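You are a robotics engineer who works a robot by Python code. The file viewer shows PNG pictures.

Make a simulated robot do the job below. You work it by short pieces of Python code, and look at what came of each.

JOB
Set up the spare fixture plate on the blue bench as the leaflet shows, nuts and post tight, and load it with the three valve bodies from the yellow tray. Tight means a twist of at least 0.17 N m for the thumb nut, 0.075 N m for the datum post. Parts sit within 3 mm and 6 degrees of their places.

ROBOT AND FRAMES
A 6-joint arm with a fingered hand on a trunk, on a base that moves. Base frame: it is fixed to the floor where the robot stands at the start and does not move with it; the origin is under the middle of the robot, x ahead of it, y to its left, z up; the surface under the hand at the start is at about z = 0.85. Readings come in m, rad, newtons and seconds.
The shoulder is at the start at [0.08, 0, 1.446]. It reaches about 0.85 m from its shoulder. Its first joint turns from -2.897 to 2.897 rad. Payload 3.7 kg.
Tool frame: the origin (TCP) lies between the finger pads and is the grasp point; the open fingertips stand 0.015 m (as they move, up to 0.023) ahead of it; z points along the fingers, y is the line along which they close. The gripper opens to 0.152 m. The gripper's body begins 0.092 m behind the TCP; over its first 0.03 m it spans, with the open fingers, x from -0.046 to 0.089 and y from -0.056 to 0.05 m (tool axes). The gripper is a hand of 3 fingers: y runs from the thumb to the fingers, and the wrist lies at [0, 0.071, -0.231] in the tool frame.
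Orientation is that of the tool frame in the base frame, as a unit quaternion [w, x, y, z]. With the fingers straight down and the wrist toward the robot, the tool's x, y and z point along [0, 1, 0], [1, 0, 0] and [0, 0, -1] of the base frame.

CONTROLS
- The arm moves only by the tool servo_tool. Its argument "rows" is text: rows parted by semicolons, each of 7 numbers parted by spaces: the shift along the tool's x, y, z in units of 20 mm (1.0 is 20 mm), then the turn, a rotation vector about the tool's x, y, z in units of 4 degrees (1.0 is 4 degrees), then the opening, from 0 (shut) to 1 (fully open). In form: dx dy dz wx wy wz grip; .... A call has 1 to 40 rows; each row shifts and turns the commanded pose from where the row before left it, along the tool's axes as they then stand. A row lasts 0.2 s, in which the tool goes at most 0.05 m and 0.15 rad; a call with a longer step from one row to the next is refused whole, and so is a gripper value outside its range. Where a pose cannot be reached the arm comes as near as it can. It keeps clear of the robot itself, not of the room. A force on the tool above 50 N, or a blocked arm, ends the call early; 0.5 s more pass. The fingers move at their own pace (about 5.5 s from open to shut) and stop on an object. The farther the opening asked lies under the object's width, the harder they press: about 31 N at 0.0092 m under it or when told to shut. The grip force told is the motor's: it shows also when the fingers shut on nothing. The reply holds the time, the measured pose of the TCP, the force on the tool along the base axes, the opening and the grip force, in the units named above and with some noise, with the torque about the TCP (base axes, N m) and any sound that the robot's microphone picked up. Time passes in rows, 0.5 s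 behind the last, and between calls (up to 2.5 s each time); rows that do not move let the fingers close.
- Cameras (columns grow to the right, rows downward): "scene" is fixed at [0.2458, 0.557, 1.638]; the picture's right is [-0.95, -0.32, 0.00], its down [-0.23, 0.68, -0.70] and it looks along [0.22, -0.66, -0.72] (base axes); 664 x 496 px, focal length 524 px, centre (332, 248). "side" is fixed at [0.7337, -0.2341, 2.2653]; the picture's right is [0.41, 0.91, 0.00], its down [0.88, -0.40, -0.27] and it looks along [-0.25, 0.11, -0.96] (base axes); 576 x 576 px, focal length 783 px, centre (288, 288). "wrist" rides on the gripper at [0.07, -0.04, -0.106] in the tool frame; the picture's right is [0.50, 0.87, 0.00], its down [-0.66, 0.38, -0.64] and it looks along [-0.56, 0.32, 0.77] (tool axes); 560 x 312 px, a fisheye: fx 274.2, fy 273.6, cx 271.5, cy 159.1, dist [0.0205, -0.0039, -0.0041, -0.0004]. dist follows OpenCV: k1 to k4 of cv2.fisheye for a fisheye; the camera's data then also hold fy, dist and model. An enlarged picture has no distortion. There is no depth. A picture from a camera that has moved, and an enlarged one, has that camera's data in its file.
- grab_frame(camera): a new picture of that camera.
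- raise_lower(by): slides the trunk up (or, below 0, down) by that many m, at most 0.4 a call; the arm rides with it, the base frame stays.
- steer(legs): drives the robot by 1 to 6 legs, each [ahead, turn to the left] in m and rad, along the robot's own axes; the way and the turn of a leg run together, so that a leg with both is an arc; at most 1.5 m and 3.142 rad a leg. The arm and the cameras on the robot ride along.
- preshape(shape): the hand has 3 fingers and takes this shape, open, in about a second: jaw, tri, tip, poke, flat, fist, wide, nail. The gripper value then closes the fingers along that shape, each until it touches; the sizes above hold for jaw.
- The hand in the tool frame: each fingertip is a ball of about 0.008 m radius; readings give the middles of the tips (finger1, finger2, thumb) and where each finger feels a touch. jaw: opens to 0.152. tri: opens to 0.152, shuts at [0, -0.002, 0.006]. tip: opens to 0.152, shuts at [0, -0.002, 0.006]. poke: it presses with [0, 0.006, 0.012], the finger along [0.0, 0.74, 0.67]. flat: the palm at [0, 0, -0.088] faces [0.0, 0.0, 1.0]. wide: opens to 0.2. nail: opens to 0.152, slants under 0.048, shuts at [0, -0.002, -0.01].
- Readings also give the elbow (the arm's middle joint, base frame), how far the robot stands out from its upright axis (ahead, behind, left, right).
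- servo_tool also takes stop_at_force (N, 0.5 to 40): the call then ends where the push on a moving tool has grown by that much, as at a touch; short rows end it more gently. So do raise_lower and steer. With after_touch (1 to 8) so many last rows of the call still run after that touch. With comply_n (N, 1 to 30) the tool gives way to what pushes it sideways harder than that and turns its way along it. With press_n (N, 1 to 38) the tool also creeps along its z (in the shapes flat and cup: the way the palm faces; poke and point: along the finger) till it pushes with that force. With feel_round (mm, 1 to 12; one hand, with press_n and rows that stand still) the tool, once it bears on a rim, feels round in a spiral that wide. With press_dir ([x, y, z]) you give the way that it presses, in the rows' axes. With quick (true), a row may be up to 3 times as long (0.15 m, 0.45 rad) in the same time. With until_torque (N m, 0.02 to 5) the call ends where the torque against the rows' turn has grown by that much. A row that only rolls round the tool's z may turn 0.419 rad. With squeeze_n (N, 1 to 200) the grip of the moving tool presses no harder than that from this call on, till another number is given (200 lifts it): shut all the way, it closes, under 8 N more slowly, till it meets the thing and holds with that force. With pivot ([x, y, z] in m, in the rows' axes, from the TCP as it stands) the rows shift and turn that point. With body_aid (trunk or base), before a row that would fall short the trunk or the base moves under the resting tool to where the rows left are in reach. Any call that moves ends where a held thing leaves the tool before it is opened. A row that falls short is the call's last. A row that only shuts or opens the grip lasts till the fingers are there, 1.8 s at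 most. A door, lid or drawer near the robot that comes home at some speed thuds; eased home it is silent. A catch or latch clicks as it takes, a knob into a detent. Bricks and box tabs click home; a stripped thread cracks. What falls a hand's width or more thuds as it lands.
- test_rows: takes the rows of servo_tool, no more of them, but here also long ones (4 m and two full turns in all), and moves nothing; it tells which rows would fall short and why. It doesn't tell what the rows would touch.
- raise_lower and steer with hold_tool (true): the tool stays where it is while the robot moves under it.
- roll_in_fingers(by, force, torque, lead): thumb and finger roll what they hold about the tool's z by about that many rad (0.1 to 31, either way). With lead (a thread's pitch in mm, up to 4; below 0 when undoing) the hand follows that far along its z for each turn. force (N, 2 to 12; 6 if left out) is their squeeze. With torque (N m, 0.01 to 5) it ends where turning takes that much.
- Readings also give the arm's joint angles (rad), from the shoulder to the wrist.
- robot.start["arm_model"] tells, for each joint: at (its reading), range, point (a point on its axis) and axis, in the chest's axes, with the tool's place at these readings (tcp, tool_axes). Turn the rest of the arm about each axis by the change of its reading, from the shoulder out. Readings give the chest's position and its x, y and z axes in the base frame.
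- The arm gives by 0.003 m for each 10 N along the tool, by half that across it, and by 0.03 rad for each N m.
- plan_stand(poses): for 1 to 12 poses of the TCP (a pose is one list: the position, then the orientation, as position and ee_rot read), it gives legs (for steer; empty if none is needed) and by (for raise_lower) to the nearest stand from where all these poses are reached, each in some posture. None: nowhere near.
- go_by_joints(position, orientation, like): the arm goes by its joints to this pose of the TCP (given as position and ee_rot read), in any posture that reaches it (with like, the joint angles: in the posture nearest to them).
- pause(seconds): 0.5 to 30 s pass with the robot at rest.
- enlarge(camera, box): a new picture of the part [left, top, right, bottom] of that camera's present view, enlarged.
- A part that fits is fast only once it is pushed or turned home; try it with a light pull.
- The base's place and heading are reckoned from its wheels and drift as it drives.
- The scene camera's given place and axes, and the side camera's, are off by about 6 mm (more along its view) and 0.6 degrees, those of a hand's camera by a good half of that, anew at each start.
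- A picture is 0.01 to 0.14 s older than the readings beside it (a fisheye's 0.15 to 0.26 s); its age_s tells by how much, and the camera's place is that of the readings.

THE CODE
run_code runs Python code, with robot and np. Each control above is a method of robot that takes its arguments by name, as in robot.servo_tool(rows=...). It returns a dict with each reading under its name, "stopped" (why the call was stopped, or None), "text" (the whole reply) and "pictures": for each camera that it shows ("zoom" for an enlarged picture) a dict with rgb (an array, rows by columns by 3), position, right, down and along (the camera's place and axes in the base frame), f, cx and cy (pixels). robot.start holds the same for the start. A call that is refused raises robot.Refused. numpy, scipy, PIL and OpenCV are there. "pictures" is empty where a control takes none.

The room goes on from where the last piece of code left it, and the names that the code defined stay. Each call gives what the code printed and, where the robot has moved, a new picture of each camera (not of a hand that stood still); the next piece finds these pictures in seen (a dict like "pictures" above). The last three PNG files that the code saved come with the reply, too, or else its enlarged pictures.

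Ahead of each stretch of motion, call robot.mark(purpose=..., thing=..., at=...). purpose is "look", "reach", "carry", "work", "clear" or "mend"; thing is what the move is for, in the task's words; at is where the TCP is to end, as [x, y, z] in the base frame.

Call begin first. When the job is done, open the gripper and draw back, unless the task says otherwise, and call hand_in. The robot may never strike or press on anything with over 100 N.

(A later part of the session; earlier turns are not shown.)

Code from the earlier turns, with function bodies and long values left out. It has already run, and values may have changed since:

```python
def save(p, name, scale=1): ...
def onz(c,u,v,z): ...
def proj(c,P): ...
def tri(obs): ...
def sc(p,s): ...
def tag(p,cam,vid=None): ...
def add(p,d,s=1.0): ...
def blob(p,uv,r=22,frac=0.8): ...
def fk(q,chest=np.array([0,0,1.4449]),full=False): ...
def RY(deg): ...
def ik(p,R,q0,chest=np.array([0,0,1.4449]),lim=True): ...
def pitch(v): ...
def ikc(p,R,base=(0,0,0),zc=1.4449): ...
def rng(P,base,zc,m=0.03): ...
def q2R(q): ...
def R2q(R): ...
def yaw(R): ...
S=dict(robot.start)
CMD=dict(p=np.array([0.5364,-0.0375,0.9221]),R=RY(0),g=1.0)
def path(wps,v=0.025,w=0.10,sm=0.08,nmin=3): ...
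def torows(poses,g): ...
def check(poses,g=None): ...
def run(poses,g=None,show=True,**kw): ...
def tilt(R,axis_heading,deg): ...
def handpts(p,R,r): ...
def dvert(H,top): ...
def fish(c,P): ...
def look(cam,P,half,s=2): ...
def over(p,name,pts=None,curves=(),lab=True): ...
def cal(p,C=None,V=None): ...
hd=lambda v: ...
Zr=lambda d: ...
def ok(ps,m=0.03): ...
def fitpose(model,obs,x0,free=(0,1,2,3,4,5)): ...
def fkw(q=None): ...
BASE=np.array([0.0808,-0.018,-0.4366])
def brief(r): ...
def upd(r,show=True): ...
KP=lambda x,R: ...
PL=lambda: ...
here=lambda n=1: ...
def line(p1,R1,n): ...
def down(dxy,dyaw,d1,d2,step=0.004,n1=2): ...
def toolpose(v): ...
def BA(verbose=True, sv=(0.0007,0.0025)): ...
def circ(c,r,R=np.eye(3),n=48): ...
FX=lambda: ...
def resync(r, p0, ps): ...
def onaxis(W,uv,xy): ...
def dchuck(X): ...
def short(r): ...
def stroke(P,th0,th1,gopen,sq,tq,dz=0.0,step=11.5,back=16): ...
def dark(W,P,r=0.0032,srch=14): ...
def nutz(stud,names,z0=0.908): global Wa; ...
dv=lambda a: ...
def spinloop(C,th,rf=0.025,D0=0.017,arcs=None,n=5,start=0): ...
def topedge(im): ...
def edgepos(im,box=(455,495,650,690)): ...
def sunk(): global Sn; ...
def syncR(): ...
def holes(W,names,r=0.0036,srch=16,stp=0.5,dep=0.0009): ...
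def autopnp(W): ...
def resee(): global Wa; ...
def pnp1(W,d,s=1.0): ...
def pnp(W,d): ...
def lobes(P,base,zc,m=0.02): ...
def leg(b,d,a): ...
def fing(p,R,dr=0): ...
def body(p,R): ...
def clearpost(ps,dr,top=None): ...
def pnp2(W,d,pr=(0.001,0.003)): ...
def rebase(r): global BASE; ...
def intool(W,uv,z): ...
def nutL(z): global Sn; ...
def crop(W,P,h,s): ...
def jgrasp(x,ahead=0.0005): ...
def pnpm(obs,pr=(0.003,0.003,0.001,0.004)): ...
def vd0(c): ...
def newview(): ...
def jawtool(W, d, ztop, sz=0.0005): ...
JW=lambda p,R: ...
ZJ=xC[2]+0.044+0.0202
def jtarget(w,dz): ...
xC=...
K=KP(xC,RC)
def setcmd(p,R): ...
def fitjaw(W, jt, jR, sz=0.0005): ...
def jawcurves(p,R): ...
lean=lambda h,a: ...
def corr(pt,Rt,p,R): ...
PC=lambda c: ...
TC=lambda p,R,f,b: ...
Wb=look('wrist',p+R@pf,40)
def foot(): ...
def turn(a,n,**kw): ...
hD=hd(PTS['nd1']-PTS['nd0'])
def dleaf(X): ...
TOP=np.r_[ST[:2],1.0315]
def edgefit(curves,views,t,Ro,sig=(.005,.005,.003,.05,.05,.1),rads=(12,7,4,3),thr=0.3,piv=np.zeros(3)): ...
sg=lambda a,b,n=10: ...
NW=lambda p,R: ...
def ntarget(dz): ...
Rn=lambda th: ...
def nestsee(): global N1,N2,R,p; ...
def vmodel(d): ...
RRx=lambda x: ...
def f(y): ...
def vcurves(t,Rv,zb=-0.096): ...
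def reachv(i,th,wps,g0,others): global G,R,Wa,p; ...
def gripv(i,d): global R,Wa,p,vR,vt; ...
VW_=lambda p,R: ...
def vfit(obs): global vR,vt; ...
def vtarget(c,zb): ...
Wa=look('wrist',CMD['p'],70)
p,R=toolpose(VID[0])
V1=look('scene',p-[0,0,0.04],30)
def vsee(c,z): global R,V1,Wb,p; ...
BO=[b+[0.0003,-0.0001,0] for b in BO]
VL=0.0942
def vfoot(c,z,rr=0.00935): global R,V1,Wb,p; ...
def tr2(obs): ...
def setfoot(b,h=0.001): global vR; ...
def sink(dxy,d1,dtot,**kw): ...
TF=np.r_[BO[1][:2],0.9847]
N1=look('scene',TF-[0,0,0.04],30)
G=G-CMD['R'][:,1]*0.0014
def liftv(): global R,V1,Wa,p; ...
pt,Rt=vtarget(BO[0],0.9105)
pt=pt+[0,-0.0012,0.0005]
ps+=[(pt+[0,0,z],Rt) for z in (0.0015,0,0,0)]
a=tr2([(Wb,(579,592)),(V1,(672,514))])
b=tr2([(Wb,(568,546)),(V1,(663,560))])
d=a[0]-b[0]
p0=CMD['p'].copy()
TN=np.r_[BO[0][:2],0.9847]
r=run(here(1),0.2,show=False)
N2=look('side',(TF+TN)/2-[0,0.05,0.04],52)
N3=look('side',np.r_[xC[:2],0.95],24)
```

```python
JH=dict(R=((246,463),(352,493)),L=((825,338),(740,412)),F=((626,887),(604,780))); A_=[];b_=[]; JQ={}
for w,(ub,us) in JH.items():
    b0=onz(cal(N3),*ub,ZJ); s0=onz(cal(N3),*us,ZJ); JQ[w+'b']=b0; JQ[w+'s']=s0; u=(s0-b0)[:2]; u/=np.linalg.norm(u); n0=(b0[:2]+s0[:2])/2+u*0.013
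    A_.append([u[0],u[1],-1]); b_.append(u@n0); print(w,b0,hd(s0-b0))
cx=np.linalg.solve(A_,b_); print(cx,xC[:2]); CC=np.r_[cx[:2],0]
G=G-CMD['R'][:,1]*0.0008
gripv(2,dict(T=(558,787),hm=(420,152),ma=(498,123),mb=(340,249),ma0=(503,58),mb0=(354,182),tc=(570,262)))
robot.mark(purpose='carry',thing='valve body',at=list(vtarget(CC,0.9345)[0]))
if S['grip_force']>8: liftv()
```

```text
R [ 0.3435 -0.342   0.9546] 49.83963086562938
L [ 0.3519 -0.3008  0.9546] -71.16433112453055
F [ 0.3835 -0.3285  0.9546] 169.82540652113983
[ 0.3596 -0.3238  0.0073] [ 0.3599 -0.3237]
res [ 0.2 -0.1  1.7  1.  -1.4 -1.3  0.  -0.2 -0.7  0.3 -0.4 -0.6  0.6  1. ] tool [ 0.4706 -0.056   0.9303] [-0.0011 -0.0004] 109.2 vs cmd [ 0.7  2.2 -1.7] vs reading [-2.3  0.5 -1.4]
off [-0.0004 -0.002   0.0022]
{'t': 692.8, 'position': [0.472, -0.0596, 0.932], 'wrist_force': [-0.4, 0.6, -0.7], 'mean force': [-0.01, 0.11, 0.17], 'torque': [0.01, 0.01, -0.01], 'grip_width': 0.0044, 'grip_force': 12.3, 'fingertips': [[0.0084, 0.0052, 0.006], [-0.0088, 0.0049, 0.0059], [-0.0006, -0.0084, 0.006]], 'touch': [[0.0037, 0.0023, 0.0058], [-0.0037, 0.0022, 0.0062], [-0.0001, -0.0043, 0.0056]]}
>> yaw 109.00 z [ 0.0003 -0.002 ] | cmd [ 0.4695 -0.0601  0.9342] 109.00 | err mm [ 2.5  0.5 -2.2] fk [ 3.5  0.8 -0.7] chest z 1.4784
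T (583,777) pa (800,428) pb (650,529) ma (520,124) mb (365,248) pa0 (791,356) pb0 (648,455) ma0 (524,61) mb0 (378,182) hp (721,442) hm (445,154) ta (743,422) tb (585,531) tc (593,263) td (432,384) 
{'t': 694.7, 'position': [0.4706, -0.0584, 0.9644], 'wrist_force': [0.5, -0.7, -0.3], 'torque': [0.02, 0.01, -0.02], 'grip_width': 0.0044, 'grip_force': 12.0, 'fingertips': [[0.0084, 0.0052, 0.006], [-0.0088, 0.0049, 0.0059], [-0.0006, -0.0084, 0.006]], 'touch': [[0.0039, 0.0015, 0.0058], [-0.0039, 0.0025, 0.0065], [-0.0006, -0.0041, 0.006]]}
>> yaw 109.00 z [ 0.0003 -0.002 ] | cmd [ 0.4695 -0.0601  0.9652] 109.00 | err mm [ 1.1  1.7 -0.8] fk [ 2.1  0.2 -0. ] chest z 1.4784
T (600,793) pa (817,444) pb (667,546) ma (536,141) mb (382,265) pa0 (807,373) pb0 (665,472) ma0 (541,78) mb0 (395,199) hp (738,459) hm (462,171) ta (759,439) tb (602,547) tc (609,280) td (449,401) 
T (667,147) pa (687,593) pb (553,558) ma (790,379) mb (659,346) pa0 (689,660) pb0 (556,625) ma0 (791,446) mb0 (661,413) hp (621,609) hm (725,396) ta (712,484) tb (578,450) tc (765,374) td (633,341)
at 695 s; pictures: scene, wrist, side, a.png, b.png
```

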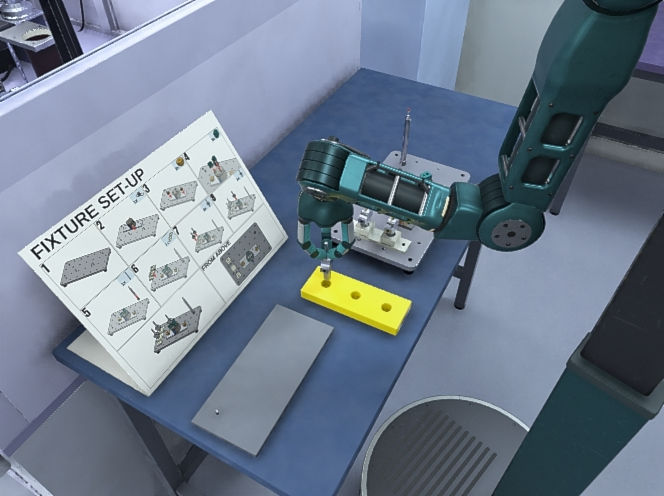

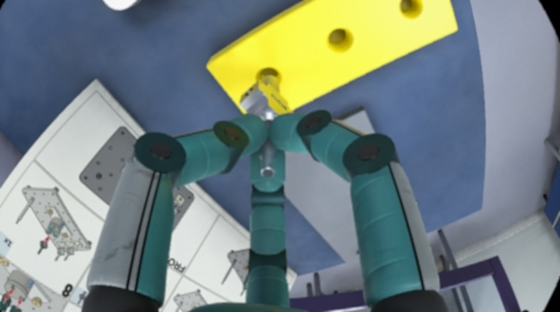

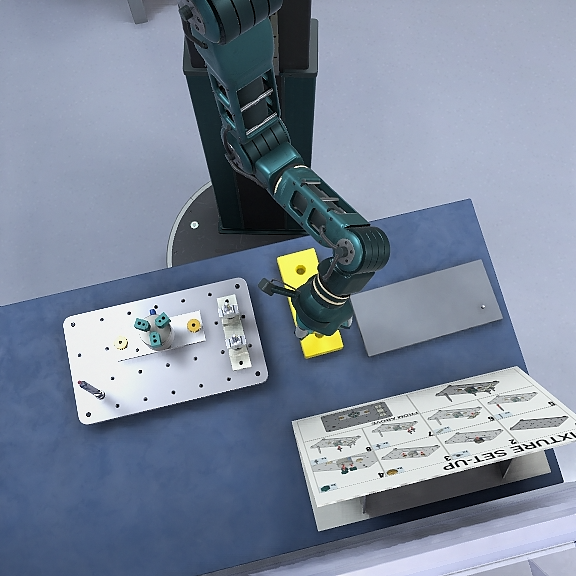

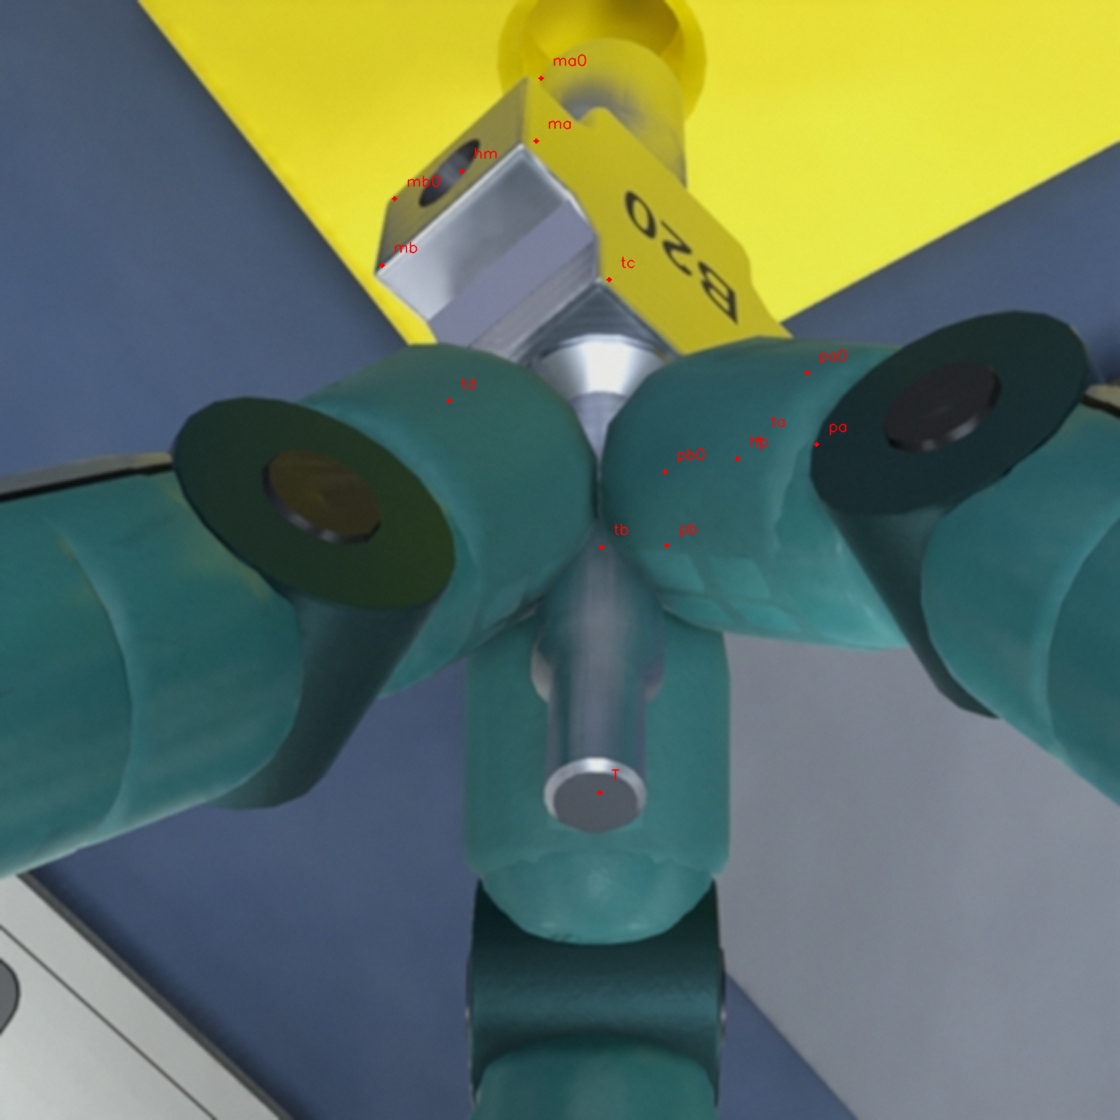

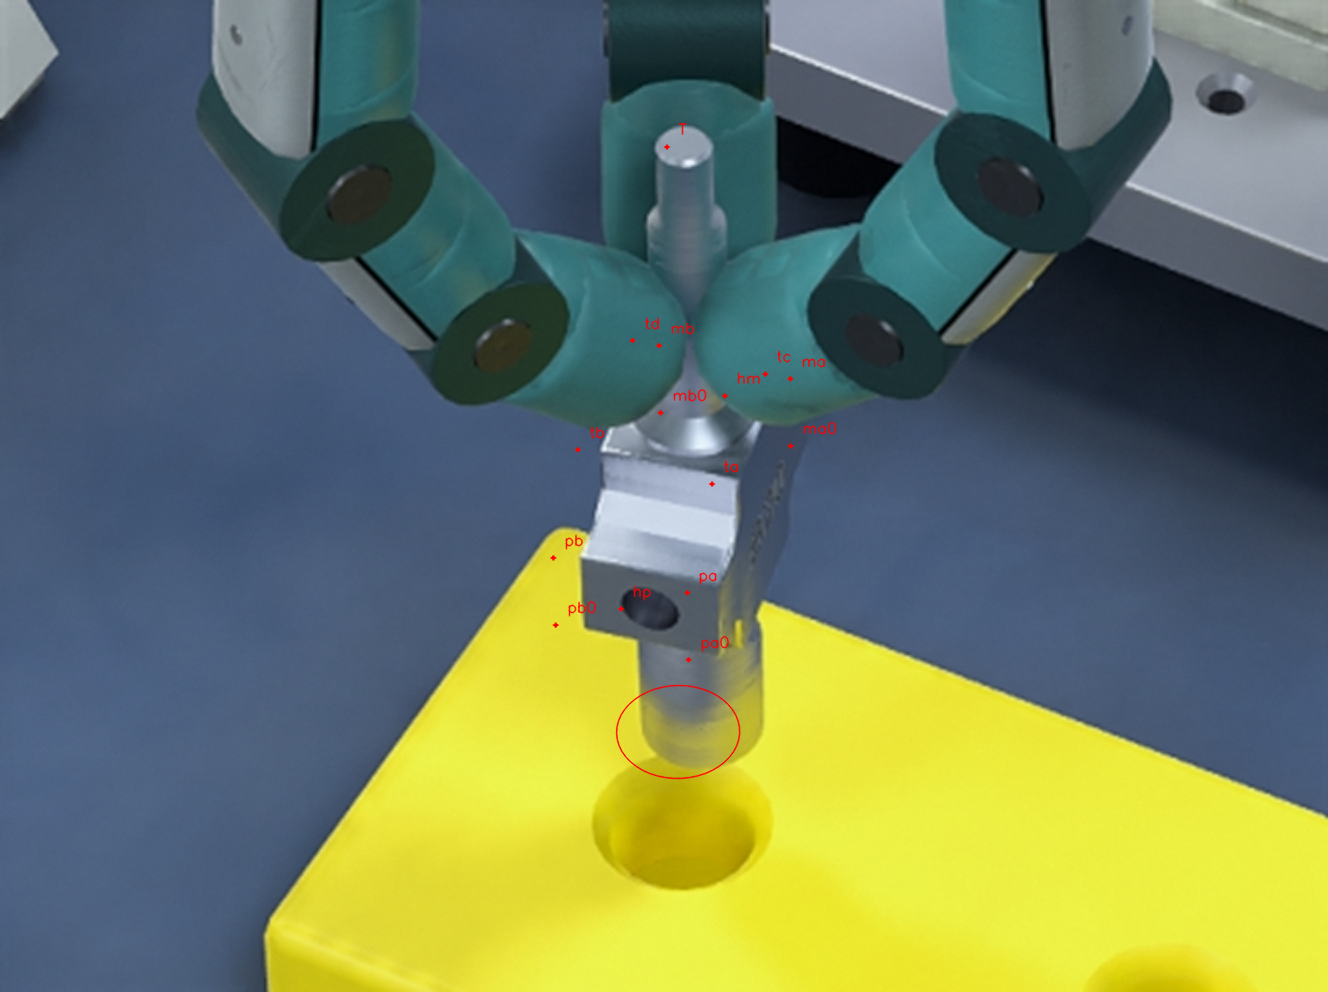

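```python
vfit([(Wa,dict(T=(596,801),hm=(450,173),ma=(522,142),mb=(374,270),ma0=(528,75),mb0=(388,203),tc=(600,279)))])
pt,Rt=vtarget(CC,0.9587); print(pt,yaw(Rt),Rt[:2,2]); p0=CMD['p'].copy(); pt=pt+[0.0003,0,0.001]
Rn=lambda th:Zr(th-yaw(Rt))@Rt
ps=path([((0.482,-0.09,0.992),Rn(108)),((0.502,-0.2,1.04),Rn(102)),((0.455,-0.29,1.058),Rn(97)),(pt+[0.004,0.001,0.022],Rt),(pt+[0,0,0.004],Rt)],v=0.018,w=0.08,sm=0.08); ps+=[(pt+[0,0,z],Rt) for z in (0.0015,0,0,0)]
cl=[min(dvert(fing(p_,R_,-0.012),T_)-0.015 for p_,R_ in ps+[(pt-[0,0,0.025],Rt)]) for T_ in (TF,TN,TOP)]+[min(np.hypot(*(p_-TF)[:2]) for p_,R_ in ps)-0.035]; print(len(ps),cl); assert min(cl)>0.015
r=run(ok(ps,0.012))
e=vfoot(CC,ZJ,0.0074)
b=p+R@(vt+vR@[0,0,-VL]); C=vcurves(p+R@vt,R@vR,-VL+0.001)[-1:]; over(Wb,'a.png',{**JQ,'b':b+[0,0,.001]},C); over(V1,'b.png',{**JQ,'b':b+[0,0,.001]},C)
```

```text
pose [ 0.47   -0.0567  0.9833 91.815  -0.6089  0.5485] res [ 0.   0.1  1.4  0.1  0.3 -1.   0.3  1.1 -0.2  0.9 -0.9 -0.9 -0.9 -0.3]
in tool [-0.0002  0.0007 -0.0186] [-0.0119  0.0072 -0.9999] bottom [ 0.4691 -0.0577  0.8891]
[ 0.3597 -0.3244  1.0343] 96.90068069560257 [0.0109 0.0086]
30 [np.float64(0.05292142571415305), np.float64(0.08936557731747438), np.float64(0.08306333497796811), np.float64(0.020921957287465563)]
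{'t': 701.2, 'position': [0.3605, -0.3233, 1.0342], 'wrist_force': [-0.4, -0.3, -2.1], 'mean force': [-0.23, -0.01, -0.29], 'torque': [-0.01, 0.0, -0.01], 'grip_width': 0.0045, 'grip_force': 12.0, 'fingertips': [[0.0084, 0.0052, 0.006], [-0.0079, 0.0048, 0.006], [-0.0006, -0.0084, 0.006]], 'touch': [[0.0045, 0.0019, 0.006], [-0.0043, 0.0025, 0.0065], [-0.0003, -0.0043, 0.0056]]}
>> yaw 97.00 z [0.0097 0.0046] | cmd [ 0.36   -0.3244  1.0353] 96.90 | err mm [ 0.5  1.1 -1.1] fk [ 1.8  0.2 -0.6] chest z 1.4784
  seen tool [ 0.3599 -0.3231  1.0343] [0.0067 0.0027] 97.1 vs cmd [-0.1  1.3 -1. ] res 0.5 7
b (570,581) c (556,536) 
b (693,516) c (686,559) 
bottom off [-0.2  0.8  4.2] axis [0.0042 0.0059] hd 79.7
Rb (443,13) Rs (487,194) Lb (1033,689) Ls (878,640) Fb (193,845) Fs (306,745) b (570,590) 
Rb (988,444) Rs (891,483) Lb (729,795) Ls (714,717) Fb (343,446) Fs (456,482) b (695,504)
at 701 s; pictures: scene, wrist, side, a.png, b.png
```

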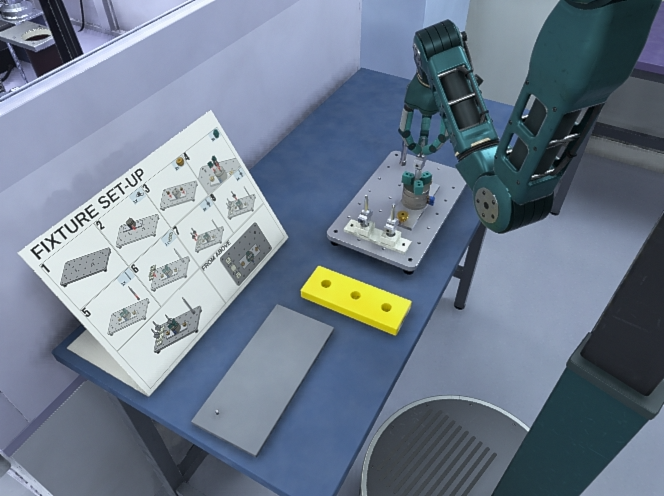

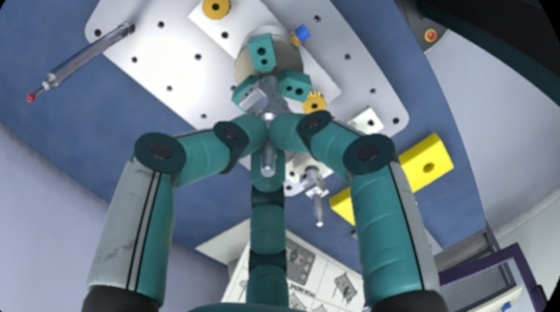

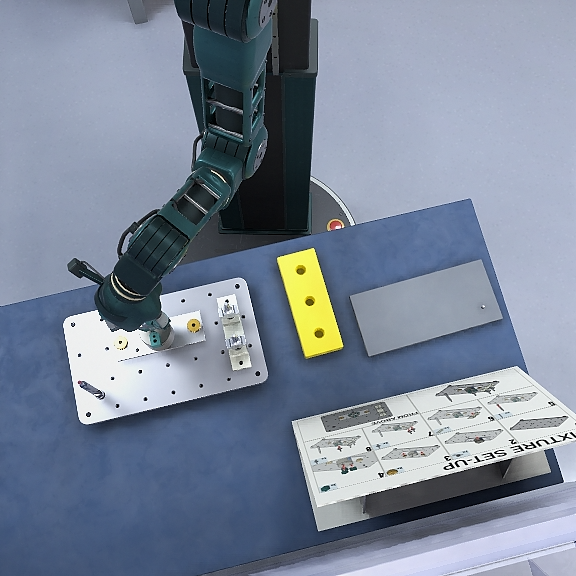

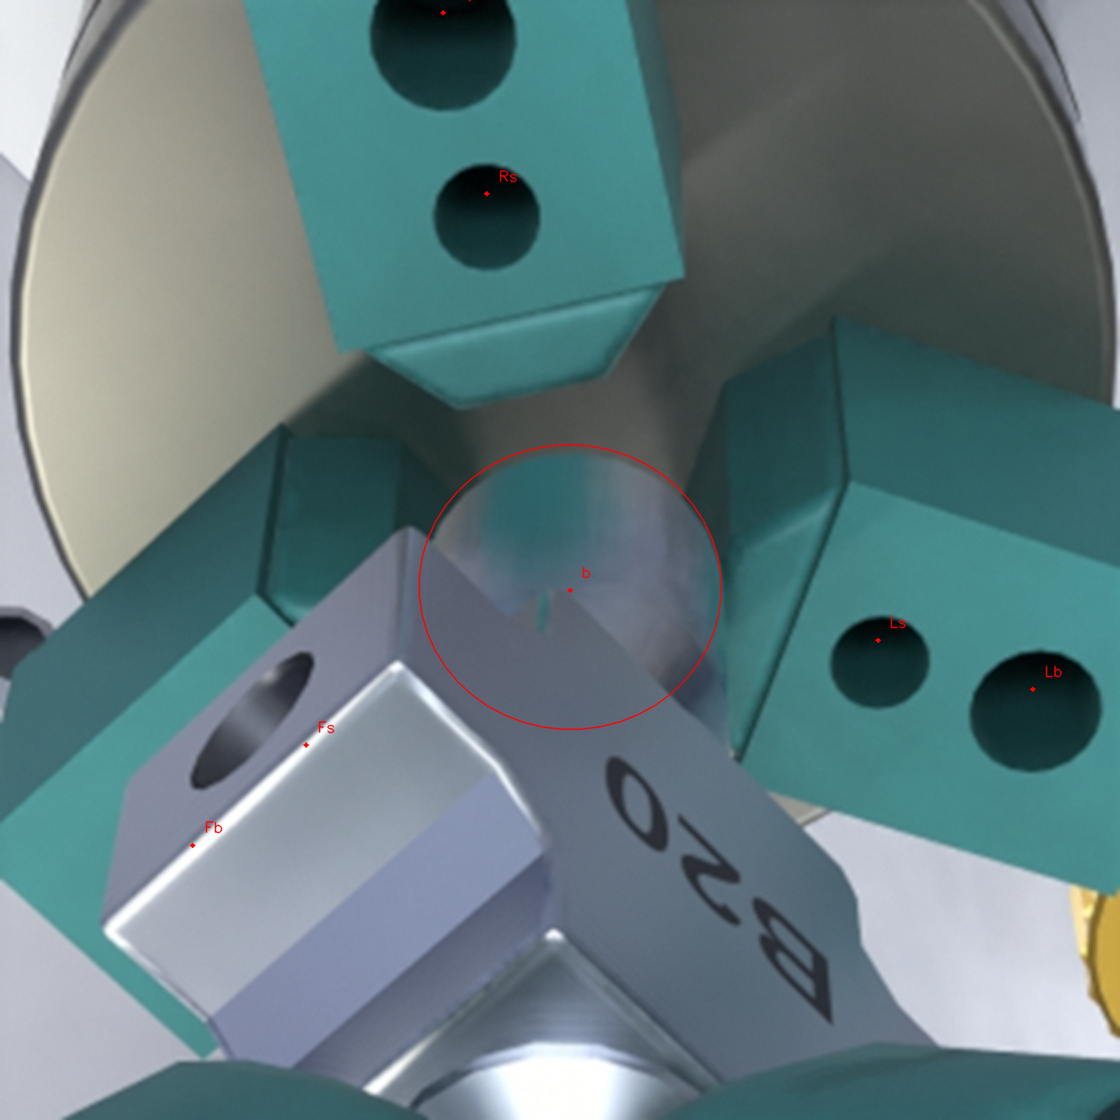

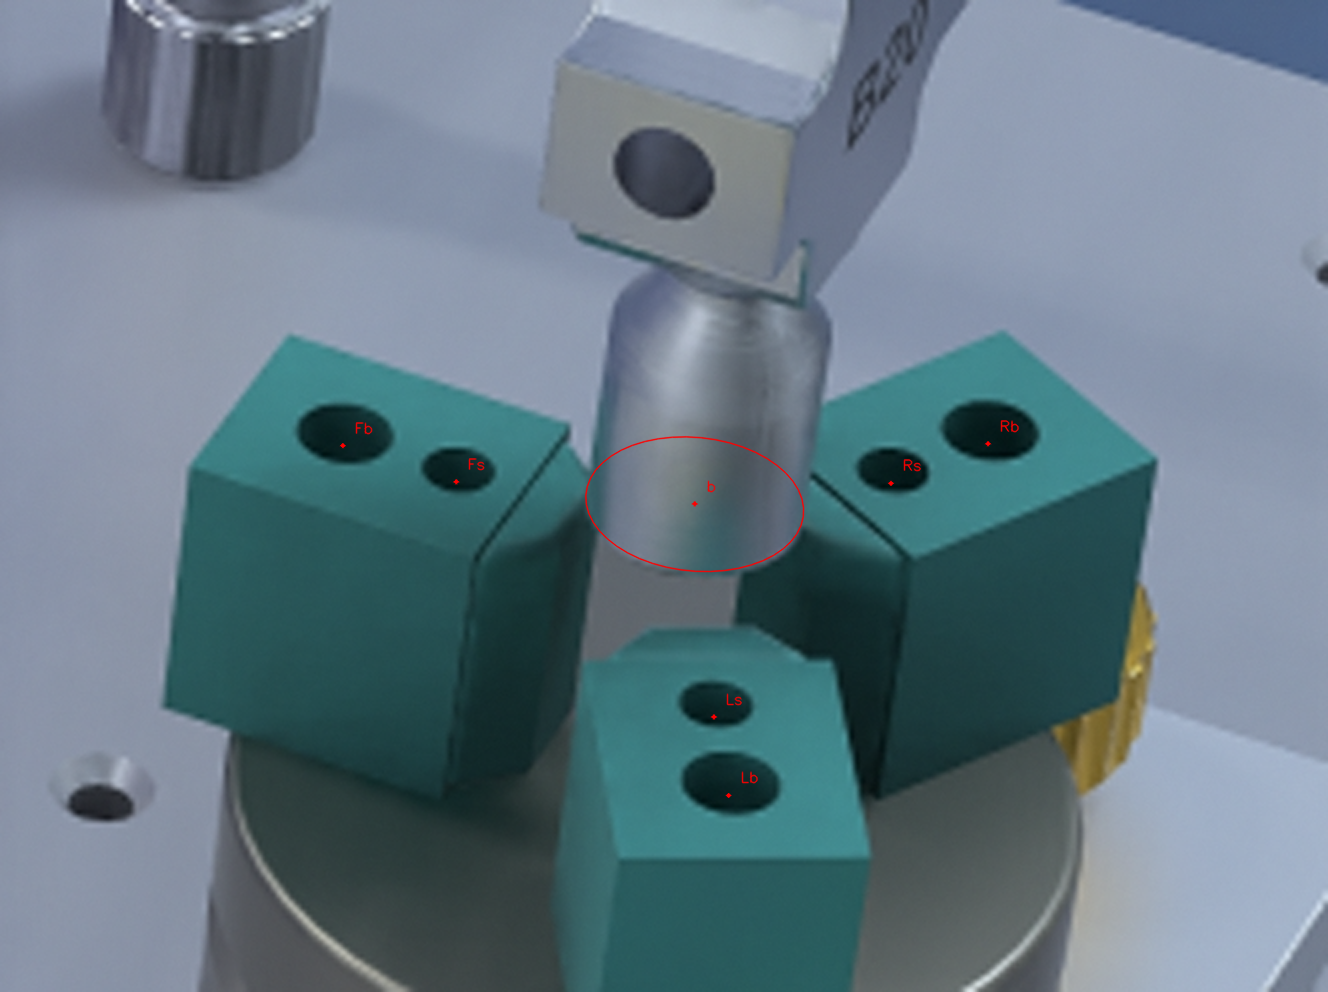

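```python
a=tr2([(Wb,(572,598)),(V1,(696,509))]); b=tr2([(Wb,(557,558)),(V1,(688,546))]); d=a[0]-b[0]; print(a,b,d*1000)
assert np.abs(d[:2]).max()<0.002
setfoot(a[0]); CC=np.r_[b[0][:2],0]
ps=line(CMD['p']-np.r_[d[:2]*0.75,0.0008],CMD['R'],1); r=run(ok(ps+ps*2,0.012),show=False); print(short(r))
def cfoot():
    e=vfoot(CC,b[0][2],0.0074); bb=p+R@(vt+vR@[0,0,-VL+0.001]); C=vcurves(p+R@vt,R@vR,-VL+0.001)[-1:]; Q={**{k:v+b[0]-np.r_[cx[:2],ZJ] for k,v in JQ.items()},'b':bb}; over(Wb,'a.png',Q,C); over(V1,'b.png',Q,C); return e
e=cfoot()
```

```text
(array([ 0.3596, -0.3227,  0.9597]), array([ 2.2, -2.3, -3.9, -2.3])) (array([ 0.3598, -0.3235,  0.956 ]), array([ 1.8, -1.9, -3.2, -1.9])) [-0.2289  0.7716  3.6762]
F[-1.4, -0.4, -1.4] Tz 0.02 w 0.0044 gf 12.2 yaw 97.0 z 1.0338 t 702.3 []
  seen tool [ 0.3596 -0.3231  1.0342] [0.0079 0.0029] 97.2 vs cmd [-0.6  1.9 -0.3] res 1.0 8
b (574,586) c (556,559) 
b (693,521) c (685,544) 
bottom off [-0.4  0.8  2.6] axis [0.0019 0.0025] hd 79.7
Rb (443,36) Rs (487,217) Lb (1036,713) Ls (880,664) Fb (192,869) Fs (306,768) b (574,596) 
Rb (987,429) Rs (890,468) Lb (727,780) Ls (713,702) Fb (341,430) Fs (455,467) b (694,509)
at 702 s; pictures: scene, wrist, side, a.png, b.png
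```

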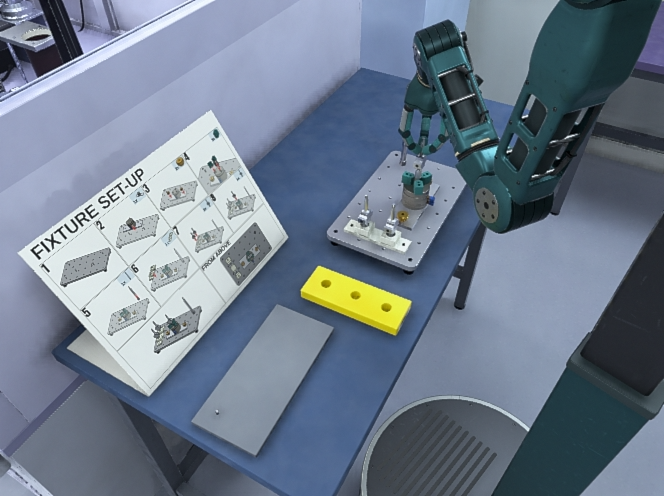

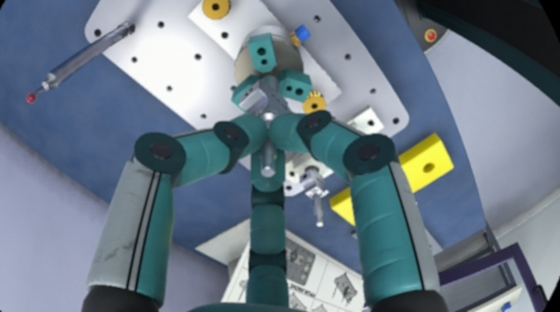

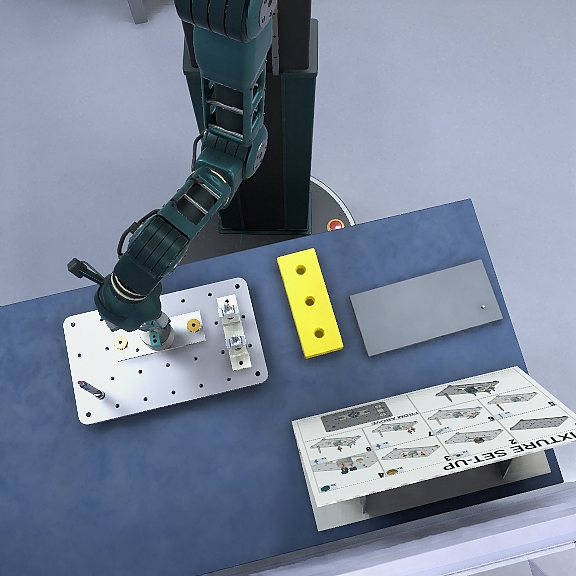

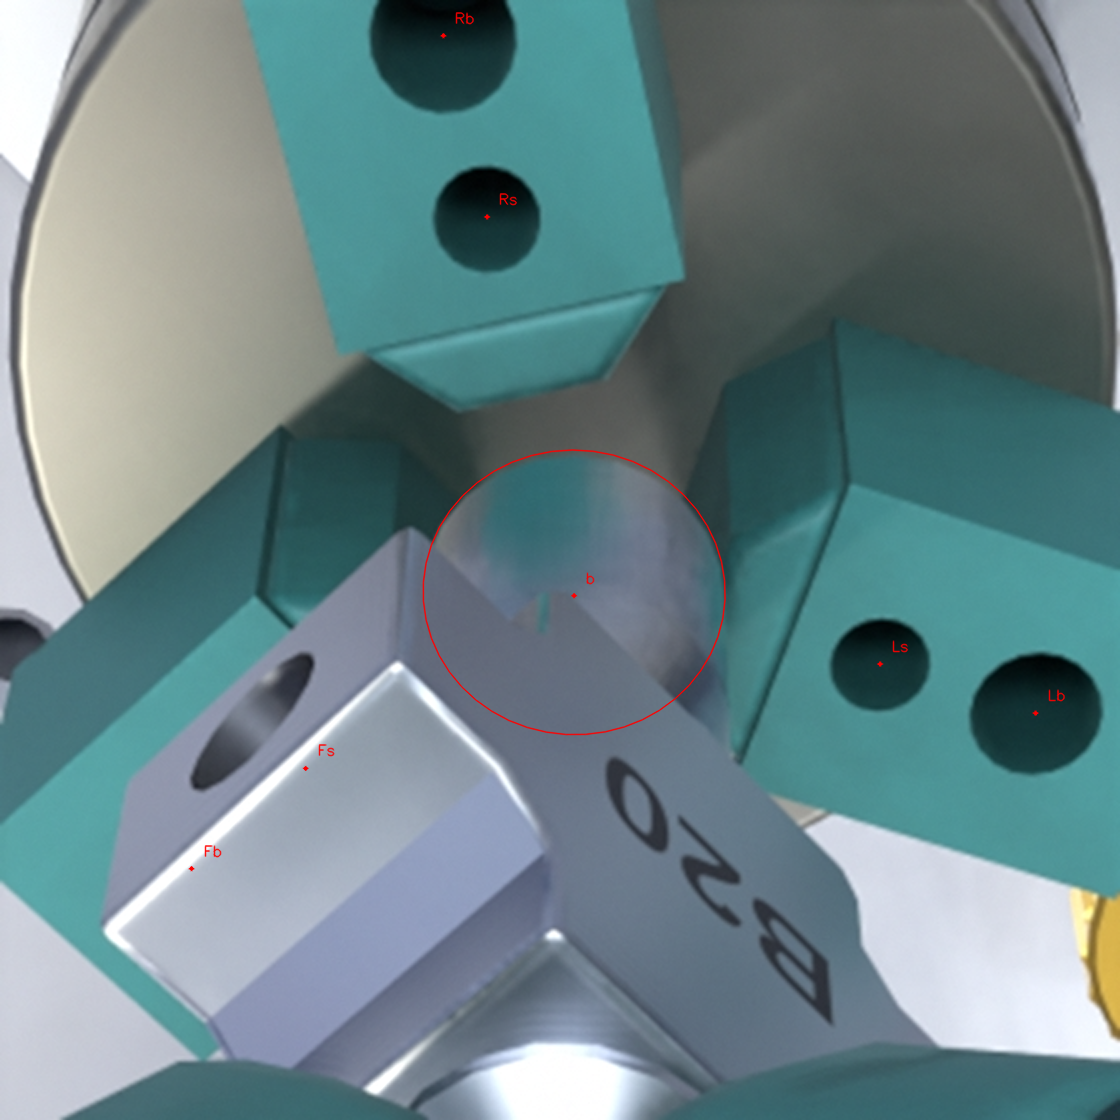

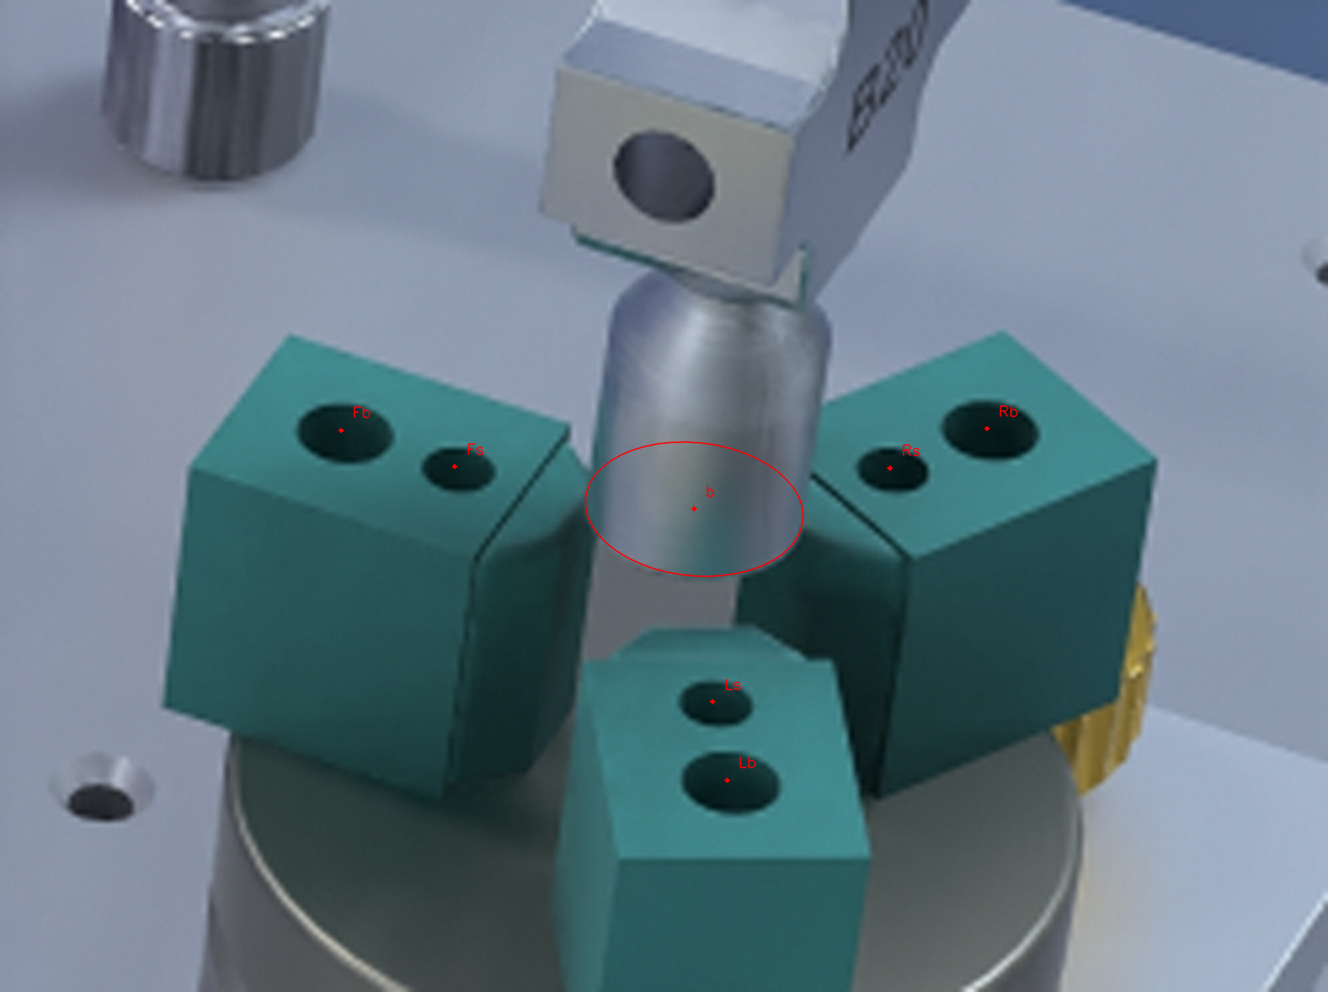

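```python
ps=line(CMD['p']+[0.00005,-0.00015,-0.0014],CMD['R'],2); r=run(ok(ps+ps[-1:]*2,0.012),show=False); print(short(r))
e=cfoot()
if np.hypot(*e[:2])<0.0005:
    r=sink(-e[:2]*0.5,0.005,e[2]+0.0215); e=cfoot()
```

```text
F[0.4, -0.3, -1.1] Tz 0.02 w 0.0045 gf 12.2 yaw 97.0 z 1.0324 t 703.6 []
  seen tool [ 0.3601 -0.3237  1.0329] [0.0049 0.0044] 97.2 vs cmd [-0.1  1.4 -0.2] res 0.3 8
b (574,586) c (567,573) 
b (688,499) c (685,512) 
bottom off [-0.1  0.3  1.3] axis [0.005 0.001] hd 79.8
Rb (455,48) Rs (499,230) Lb (1048,727) Ls (892,678) Fb (200,884) Fs (315,783) b (574,596) 
Rb (987,397) Rs (890,436) Lb (727,748) Ls (713,670) Fb (341,398) Fs (455,435) b (690,487) 
{'t': 707.4, 'position': [0.3629, -0.3242, 1.0121], 'wrist_force': [-0.6, 0.3, -0.6], 'torque': [-0.01, 0.0, -0.01], 'grip_width': 0.005, 'grip_force': 12.1, 'fingertips': [[0.0084, 0.0052, 0.006], [-0.0088, 0.0058, 0.0062], [0.0002, -0.009, 0.0054]], 'touch': [[0.0042, 0.0016, 0.0051], [-0.0042, 0.0022, 0.0052], [0.0001, -0.0039, 0.0052]]}
  !! stopped in row 16: the force on the tool changed by as much as was asked; the commanded pose now lies on the row's line, as far along as the tool got
>> yaw 97.00 z [0.0097 0.0046] | cmd [ 0.3603 -0.3253  1.0091] 96.90 | err mm [2.6 1.1 3. ] fk [2.7 1.7 2. ] chest z 1.4784
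cmd z -> 1.0116026990226388
  seen tool [ 0.361  -0.3235  1.0112] [0.008  0.0047] 97.2 vs cmd [ 0.7  1.7 -0.4] res 0.3 9
b (574,586) c (575,769) 
b (665,504) c (717,256) 
bottom off [  1.    0.5 -20.4] axis [0.0018 0.0007] hd 79.7
Rb (452,207) Rs (500,403) Lb (1101,932) Ls (931,880) Fb (174,1096) Fs (299,990) b (574,596) 
Rb (1019,141) Rs (922,180) Lb (759,492) Ls (745,414) Fb (373,142) Fs (487,179) b (667,493)
at 707 s; pictures: scene, wrist, side, a.png, b.png
```

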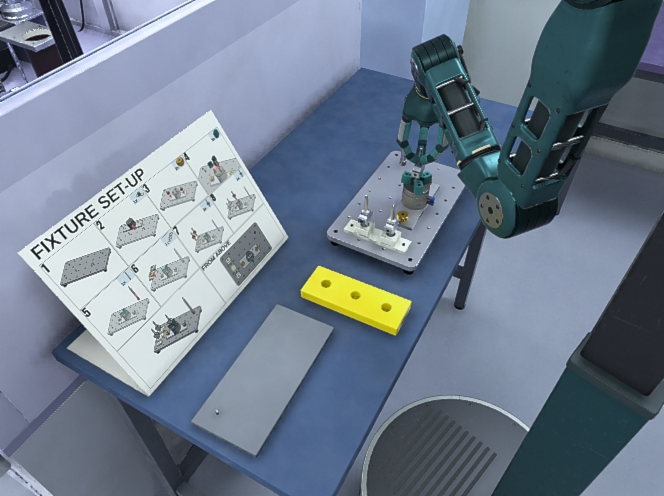

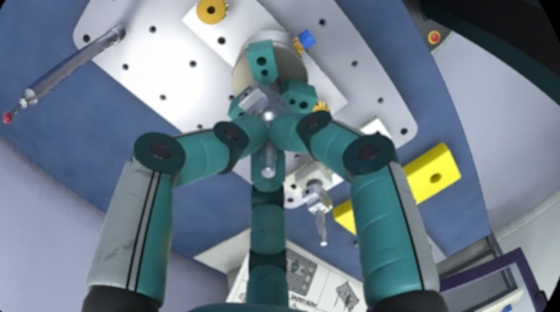

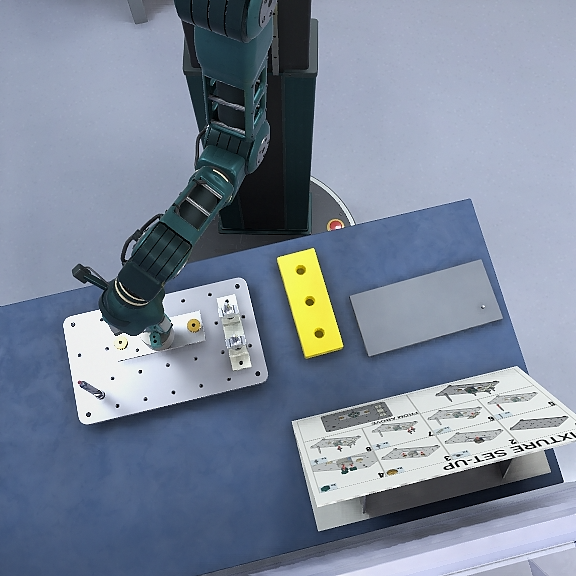

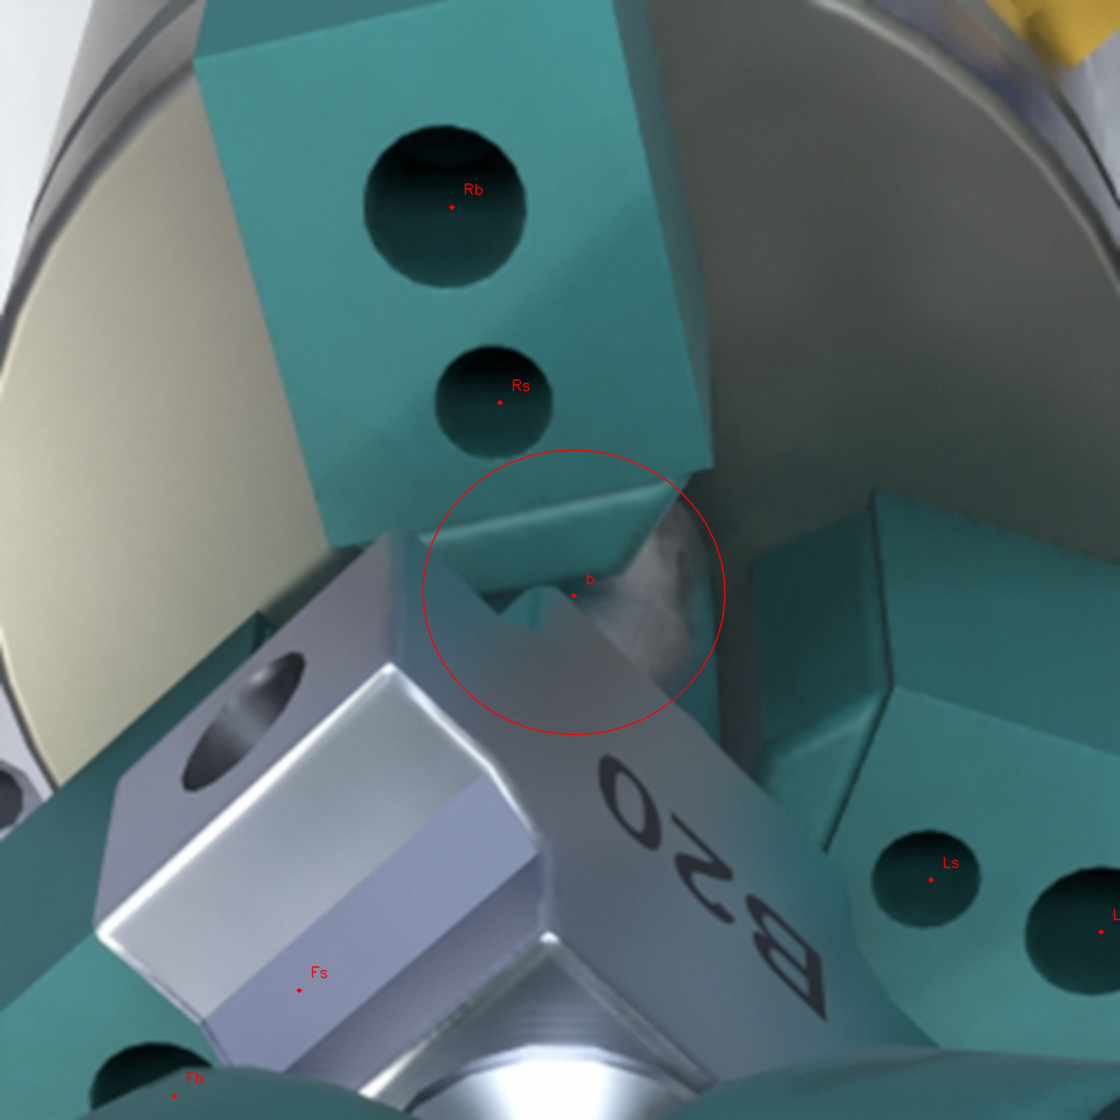

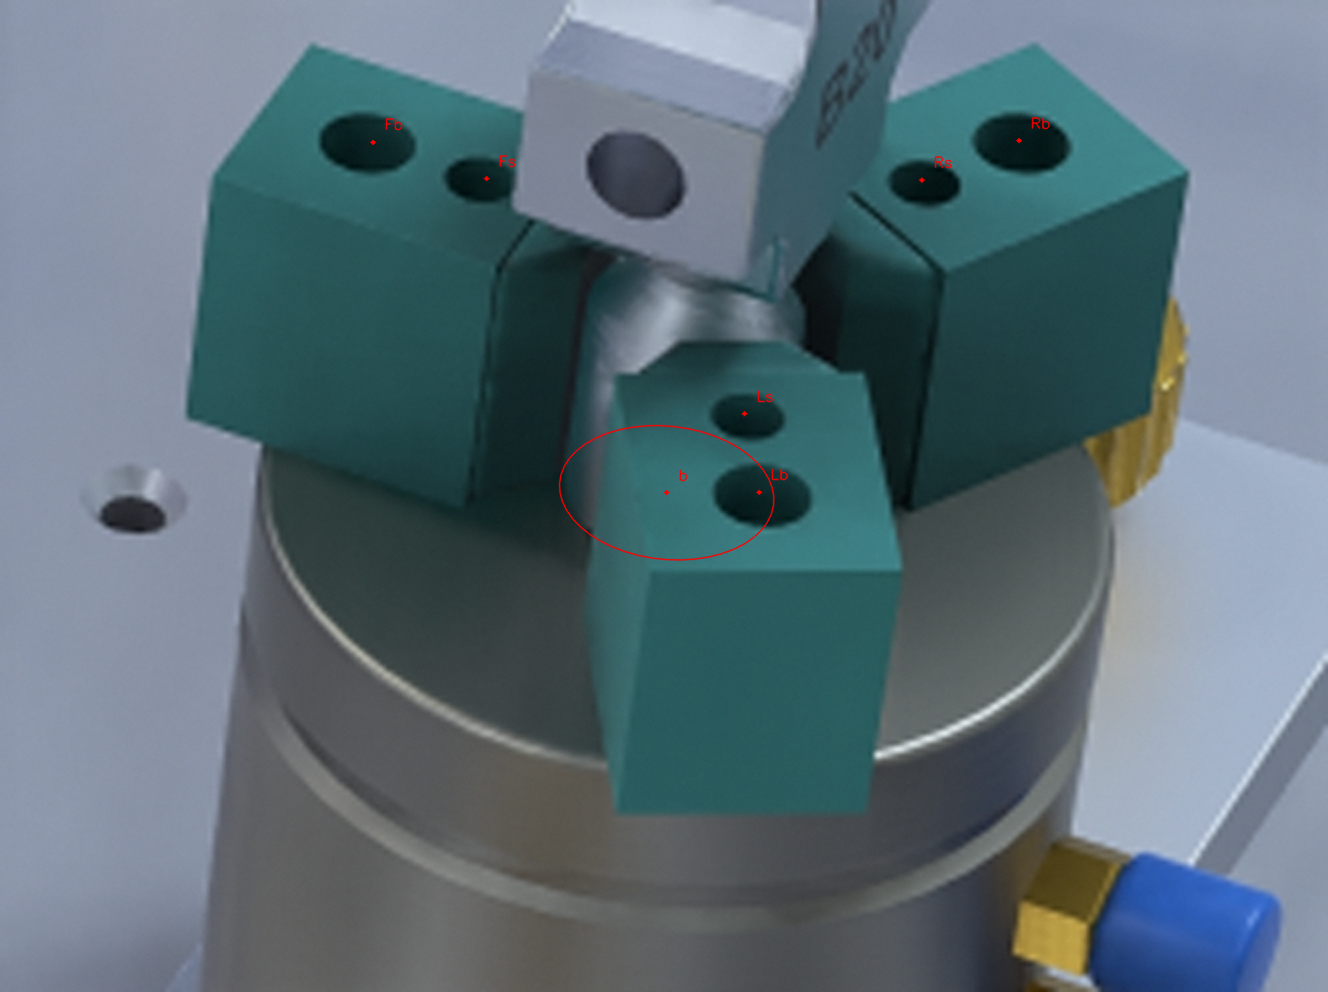

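```python
p0=CMD['p'].copy(); TCk=np.r_[CC[:2],1.030]; E=np.array([0.27,-0.40,1.15]); print(rng(E,BASE,1.4784))
ps=path([(p0+[0,0,0.03],CMD['R']),(p0+[-0.004,-0.003,0.07],96),(E,88)],v=0.022,w=0.1,sm=0.06); ok(ps,0.03)
cl=[min(dvert(fing(p_,R_,0.001),T_)-0.015 for p_,R_ in ps) for T_ in (TCk,TOP)]; print(len(ps),cl); assert min(cl)>0.006
robot.mark(purpose='clear',thing='valve body',at=list(E))
r=run(here(1),0.2,show=False); print(short(r))
r=run(ps,list(np.linspace(0.25,0.6,len(ps))))
ID=vcurves(TF,Zr(79.45),-VL)[:4]+vcurves(TN,Zr(79.45),-VL)[:4]+vcurves(np.r_[xC[:2],1.029],Zr(79.45),-VL)[:4]
N2=look('side',np.array([0.39,-0.265,0.96]),64); over(N2,'a.png',{},ID)
N1=look('scene',np.array([0.39,-0.29,0.95]),82); save(N1,'b.png')
N3=look('side',np.r_[xC[:2],0.97],28); over(N3,'c.png',{k:np.r_[K[k][:2],ZJ] for k in K if k[0]=='p'},ID,lab=False)
```

```text
None
[0.37 0.36 0.33 0.27 0.21 0.17 0.13 0.1  0.07 0.05 0.03 0.02]
Traceback (most recent call last):
  File "code138", line 2, in <module>
    ps=path([(p0+[0,0,0.03],CMD['R']),(p0+[-0.004,-0.003,0.07],96),(E,88)],v=0.022,w=0.1,sm=0.06); ok(ps,0.03)
                                                                                                   ~~^^^^^^^^^
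  File "code23", line 14, in ok
    assert min(mg)>m
           ^^^^^^^^^
AssertionError
at 707 s; pictures: none, as the robot has not moved
```

```python
E=np.array([0.275,-0.39,1.125]); print(rng(E,BASE,1.4784))
ps=path([(p0+[0,0,0.03],CMD['R']),(p0+[-0.004,-0.003,0.07],96),(E,90)],v=0.022,w=0.1,sm=0.06); ok(ps,0.03)
cl=[min(dvert(fing(p_,R_,0.001),T_)-0.015 for p_,R_ in ps) for T_ in (TCk,TOP)]; print(len(ps),cl); assert min(cl)>0.006
robot.mark(purpose='clear',thing='valve body',at=list(E))
r=run(here(1),0.2,show=False); print(short(r))
r=run(ps,list(np.linspace(0.25,0.6,len(ps))))
ID=vcurves(TF,Zr(79.45),-VL)[:4]+vcurves(TN,Zr(79.45),-VL)[:4]+vcurves(np.r_[xC[:2],1.029],Zr(79.45),-VL)[:4]
N2=look('side',np.array([0.39,-0.265,0.96]),64); over(N2,'a.png',{},ID)
N1=look('scene',np.array([0.39,-0.29,0.95]),82); save(N1,'b.png')
N3=look('side',np.r_[xC[:2],0.97],28); over(N3,'c.png',{k:np.r_[K[k][:2],ZJ] for k in K if k[0]=='p'},ID,lab=False)
```

```text
(69, 93)
11 [np.float64(0.007841929669131498), np.float64(0.0783418075263957)]
F[-0.8, 0.5, -0.5] Tz -0.03 w 0.0298 gf 0.1 yaw 97.0 z 1.0119 t 708.8 []
{'t': 711.6, 'position': [0.274, -0.388, 1.1252], 'wrist_force': [-0.2, -0.5, -0.4], 'torque': [-0.02, -0.01, 0.02], 'grip_width': 0.0911, 'grip_force': 0.0, 'fingertips': [[0.0457, 0.0266, 0.0056], [-0.0459, 0.0266, 0.007], [0.0001, -0.0544, 0.0056]]}
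>> yaw 90.00 z [0.004 0.   ] | cmd [ 0.275 -0.39   1.125] 90.00 | err mm [-1.   2.   0.2] fk [0.3 1.  0.1] chest z 1.4784
at 712 s; pictures: scene, wrist, side, a.png, b.png, c.png
```

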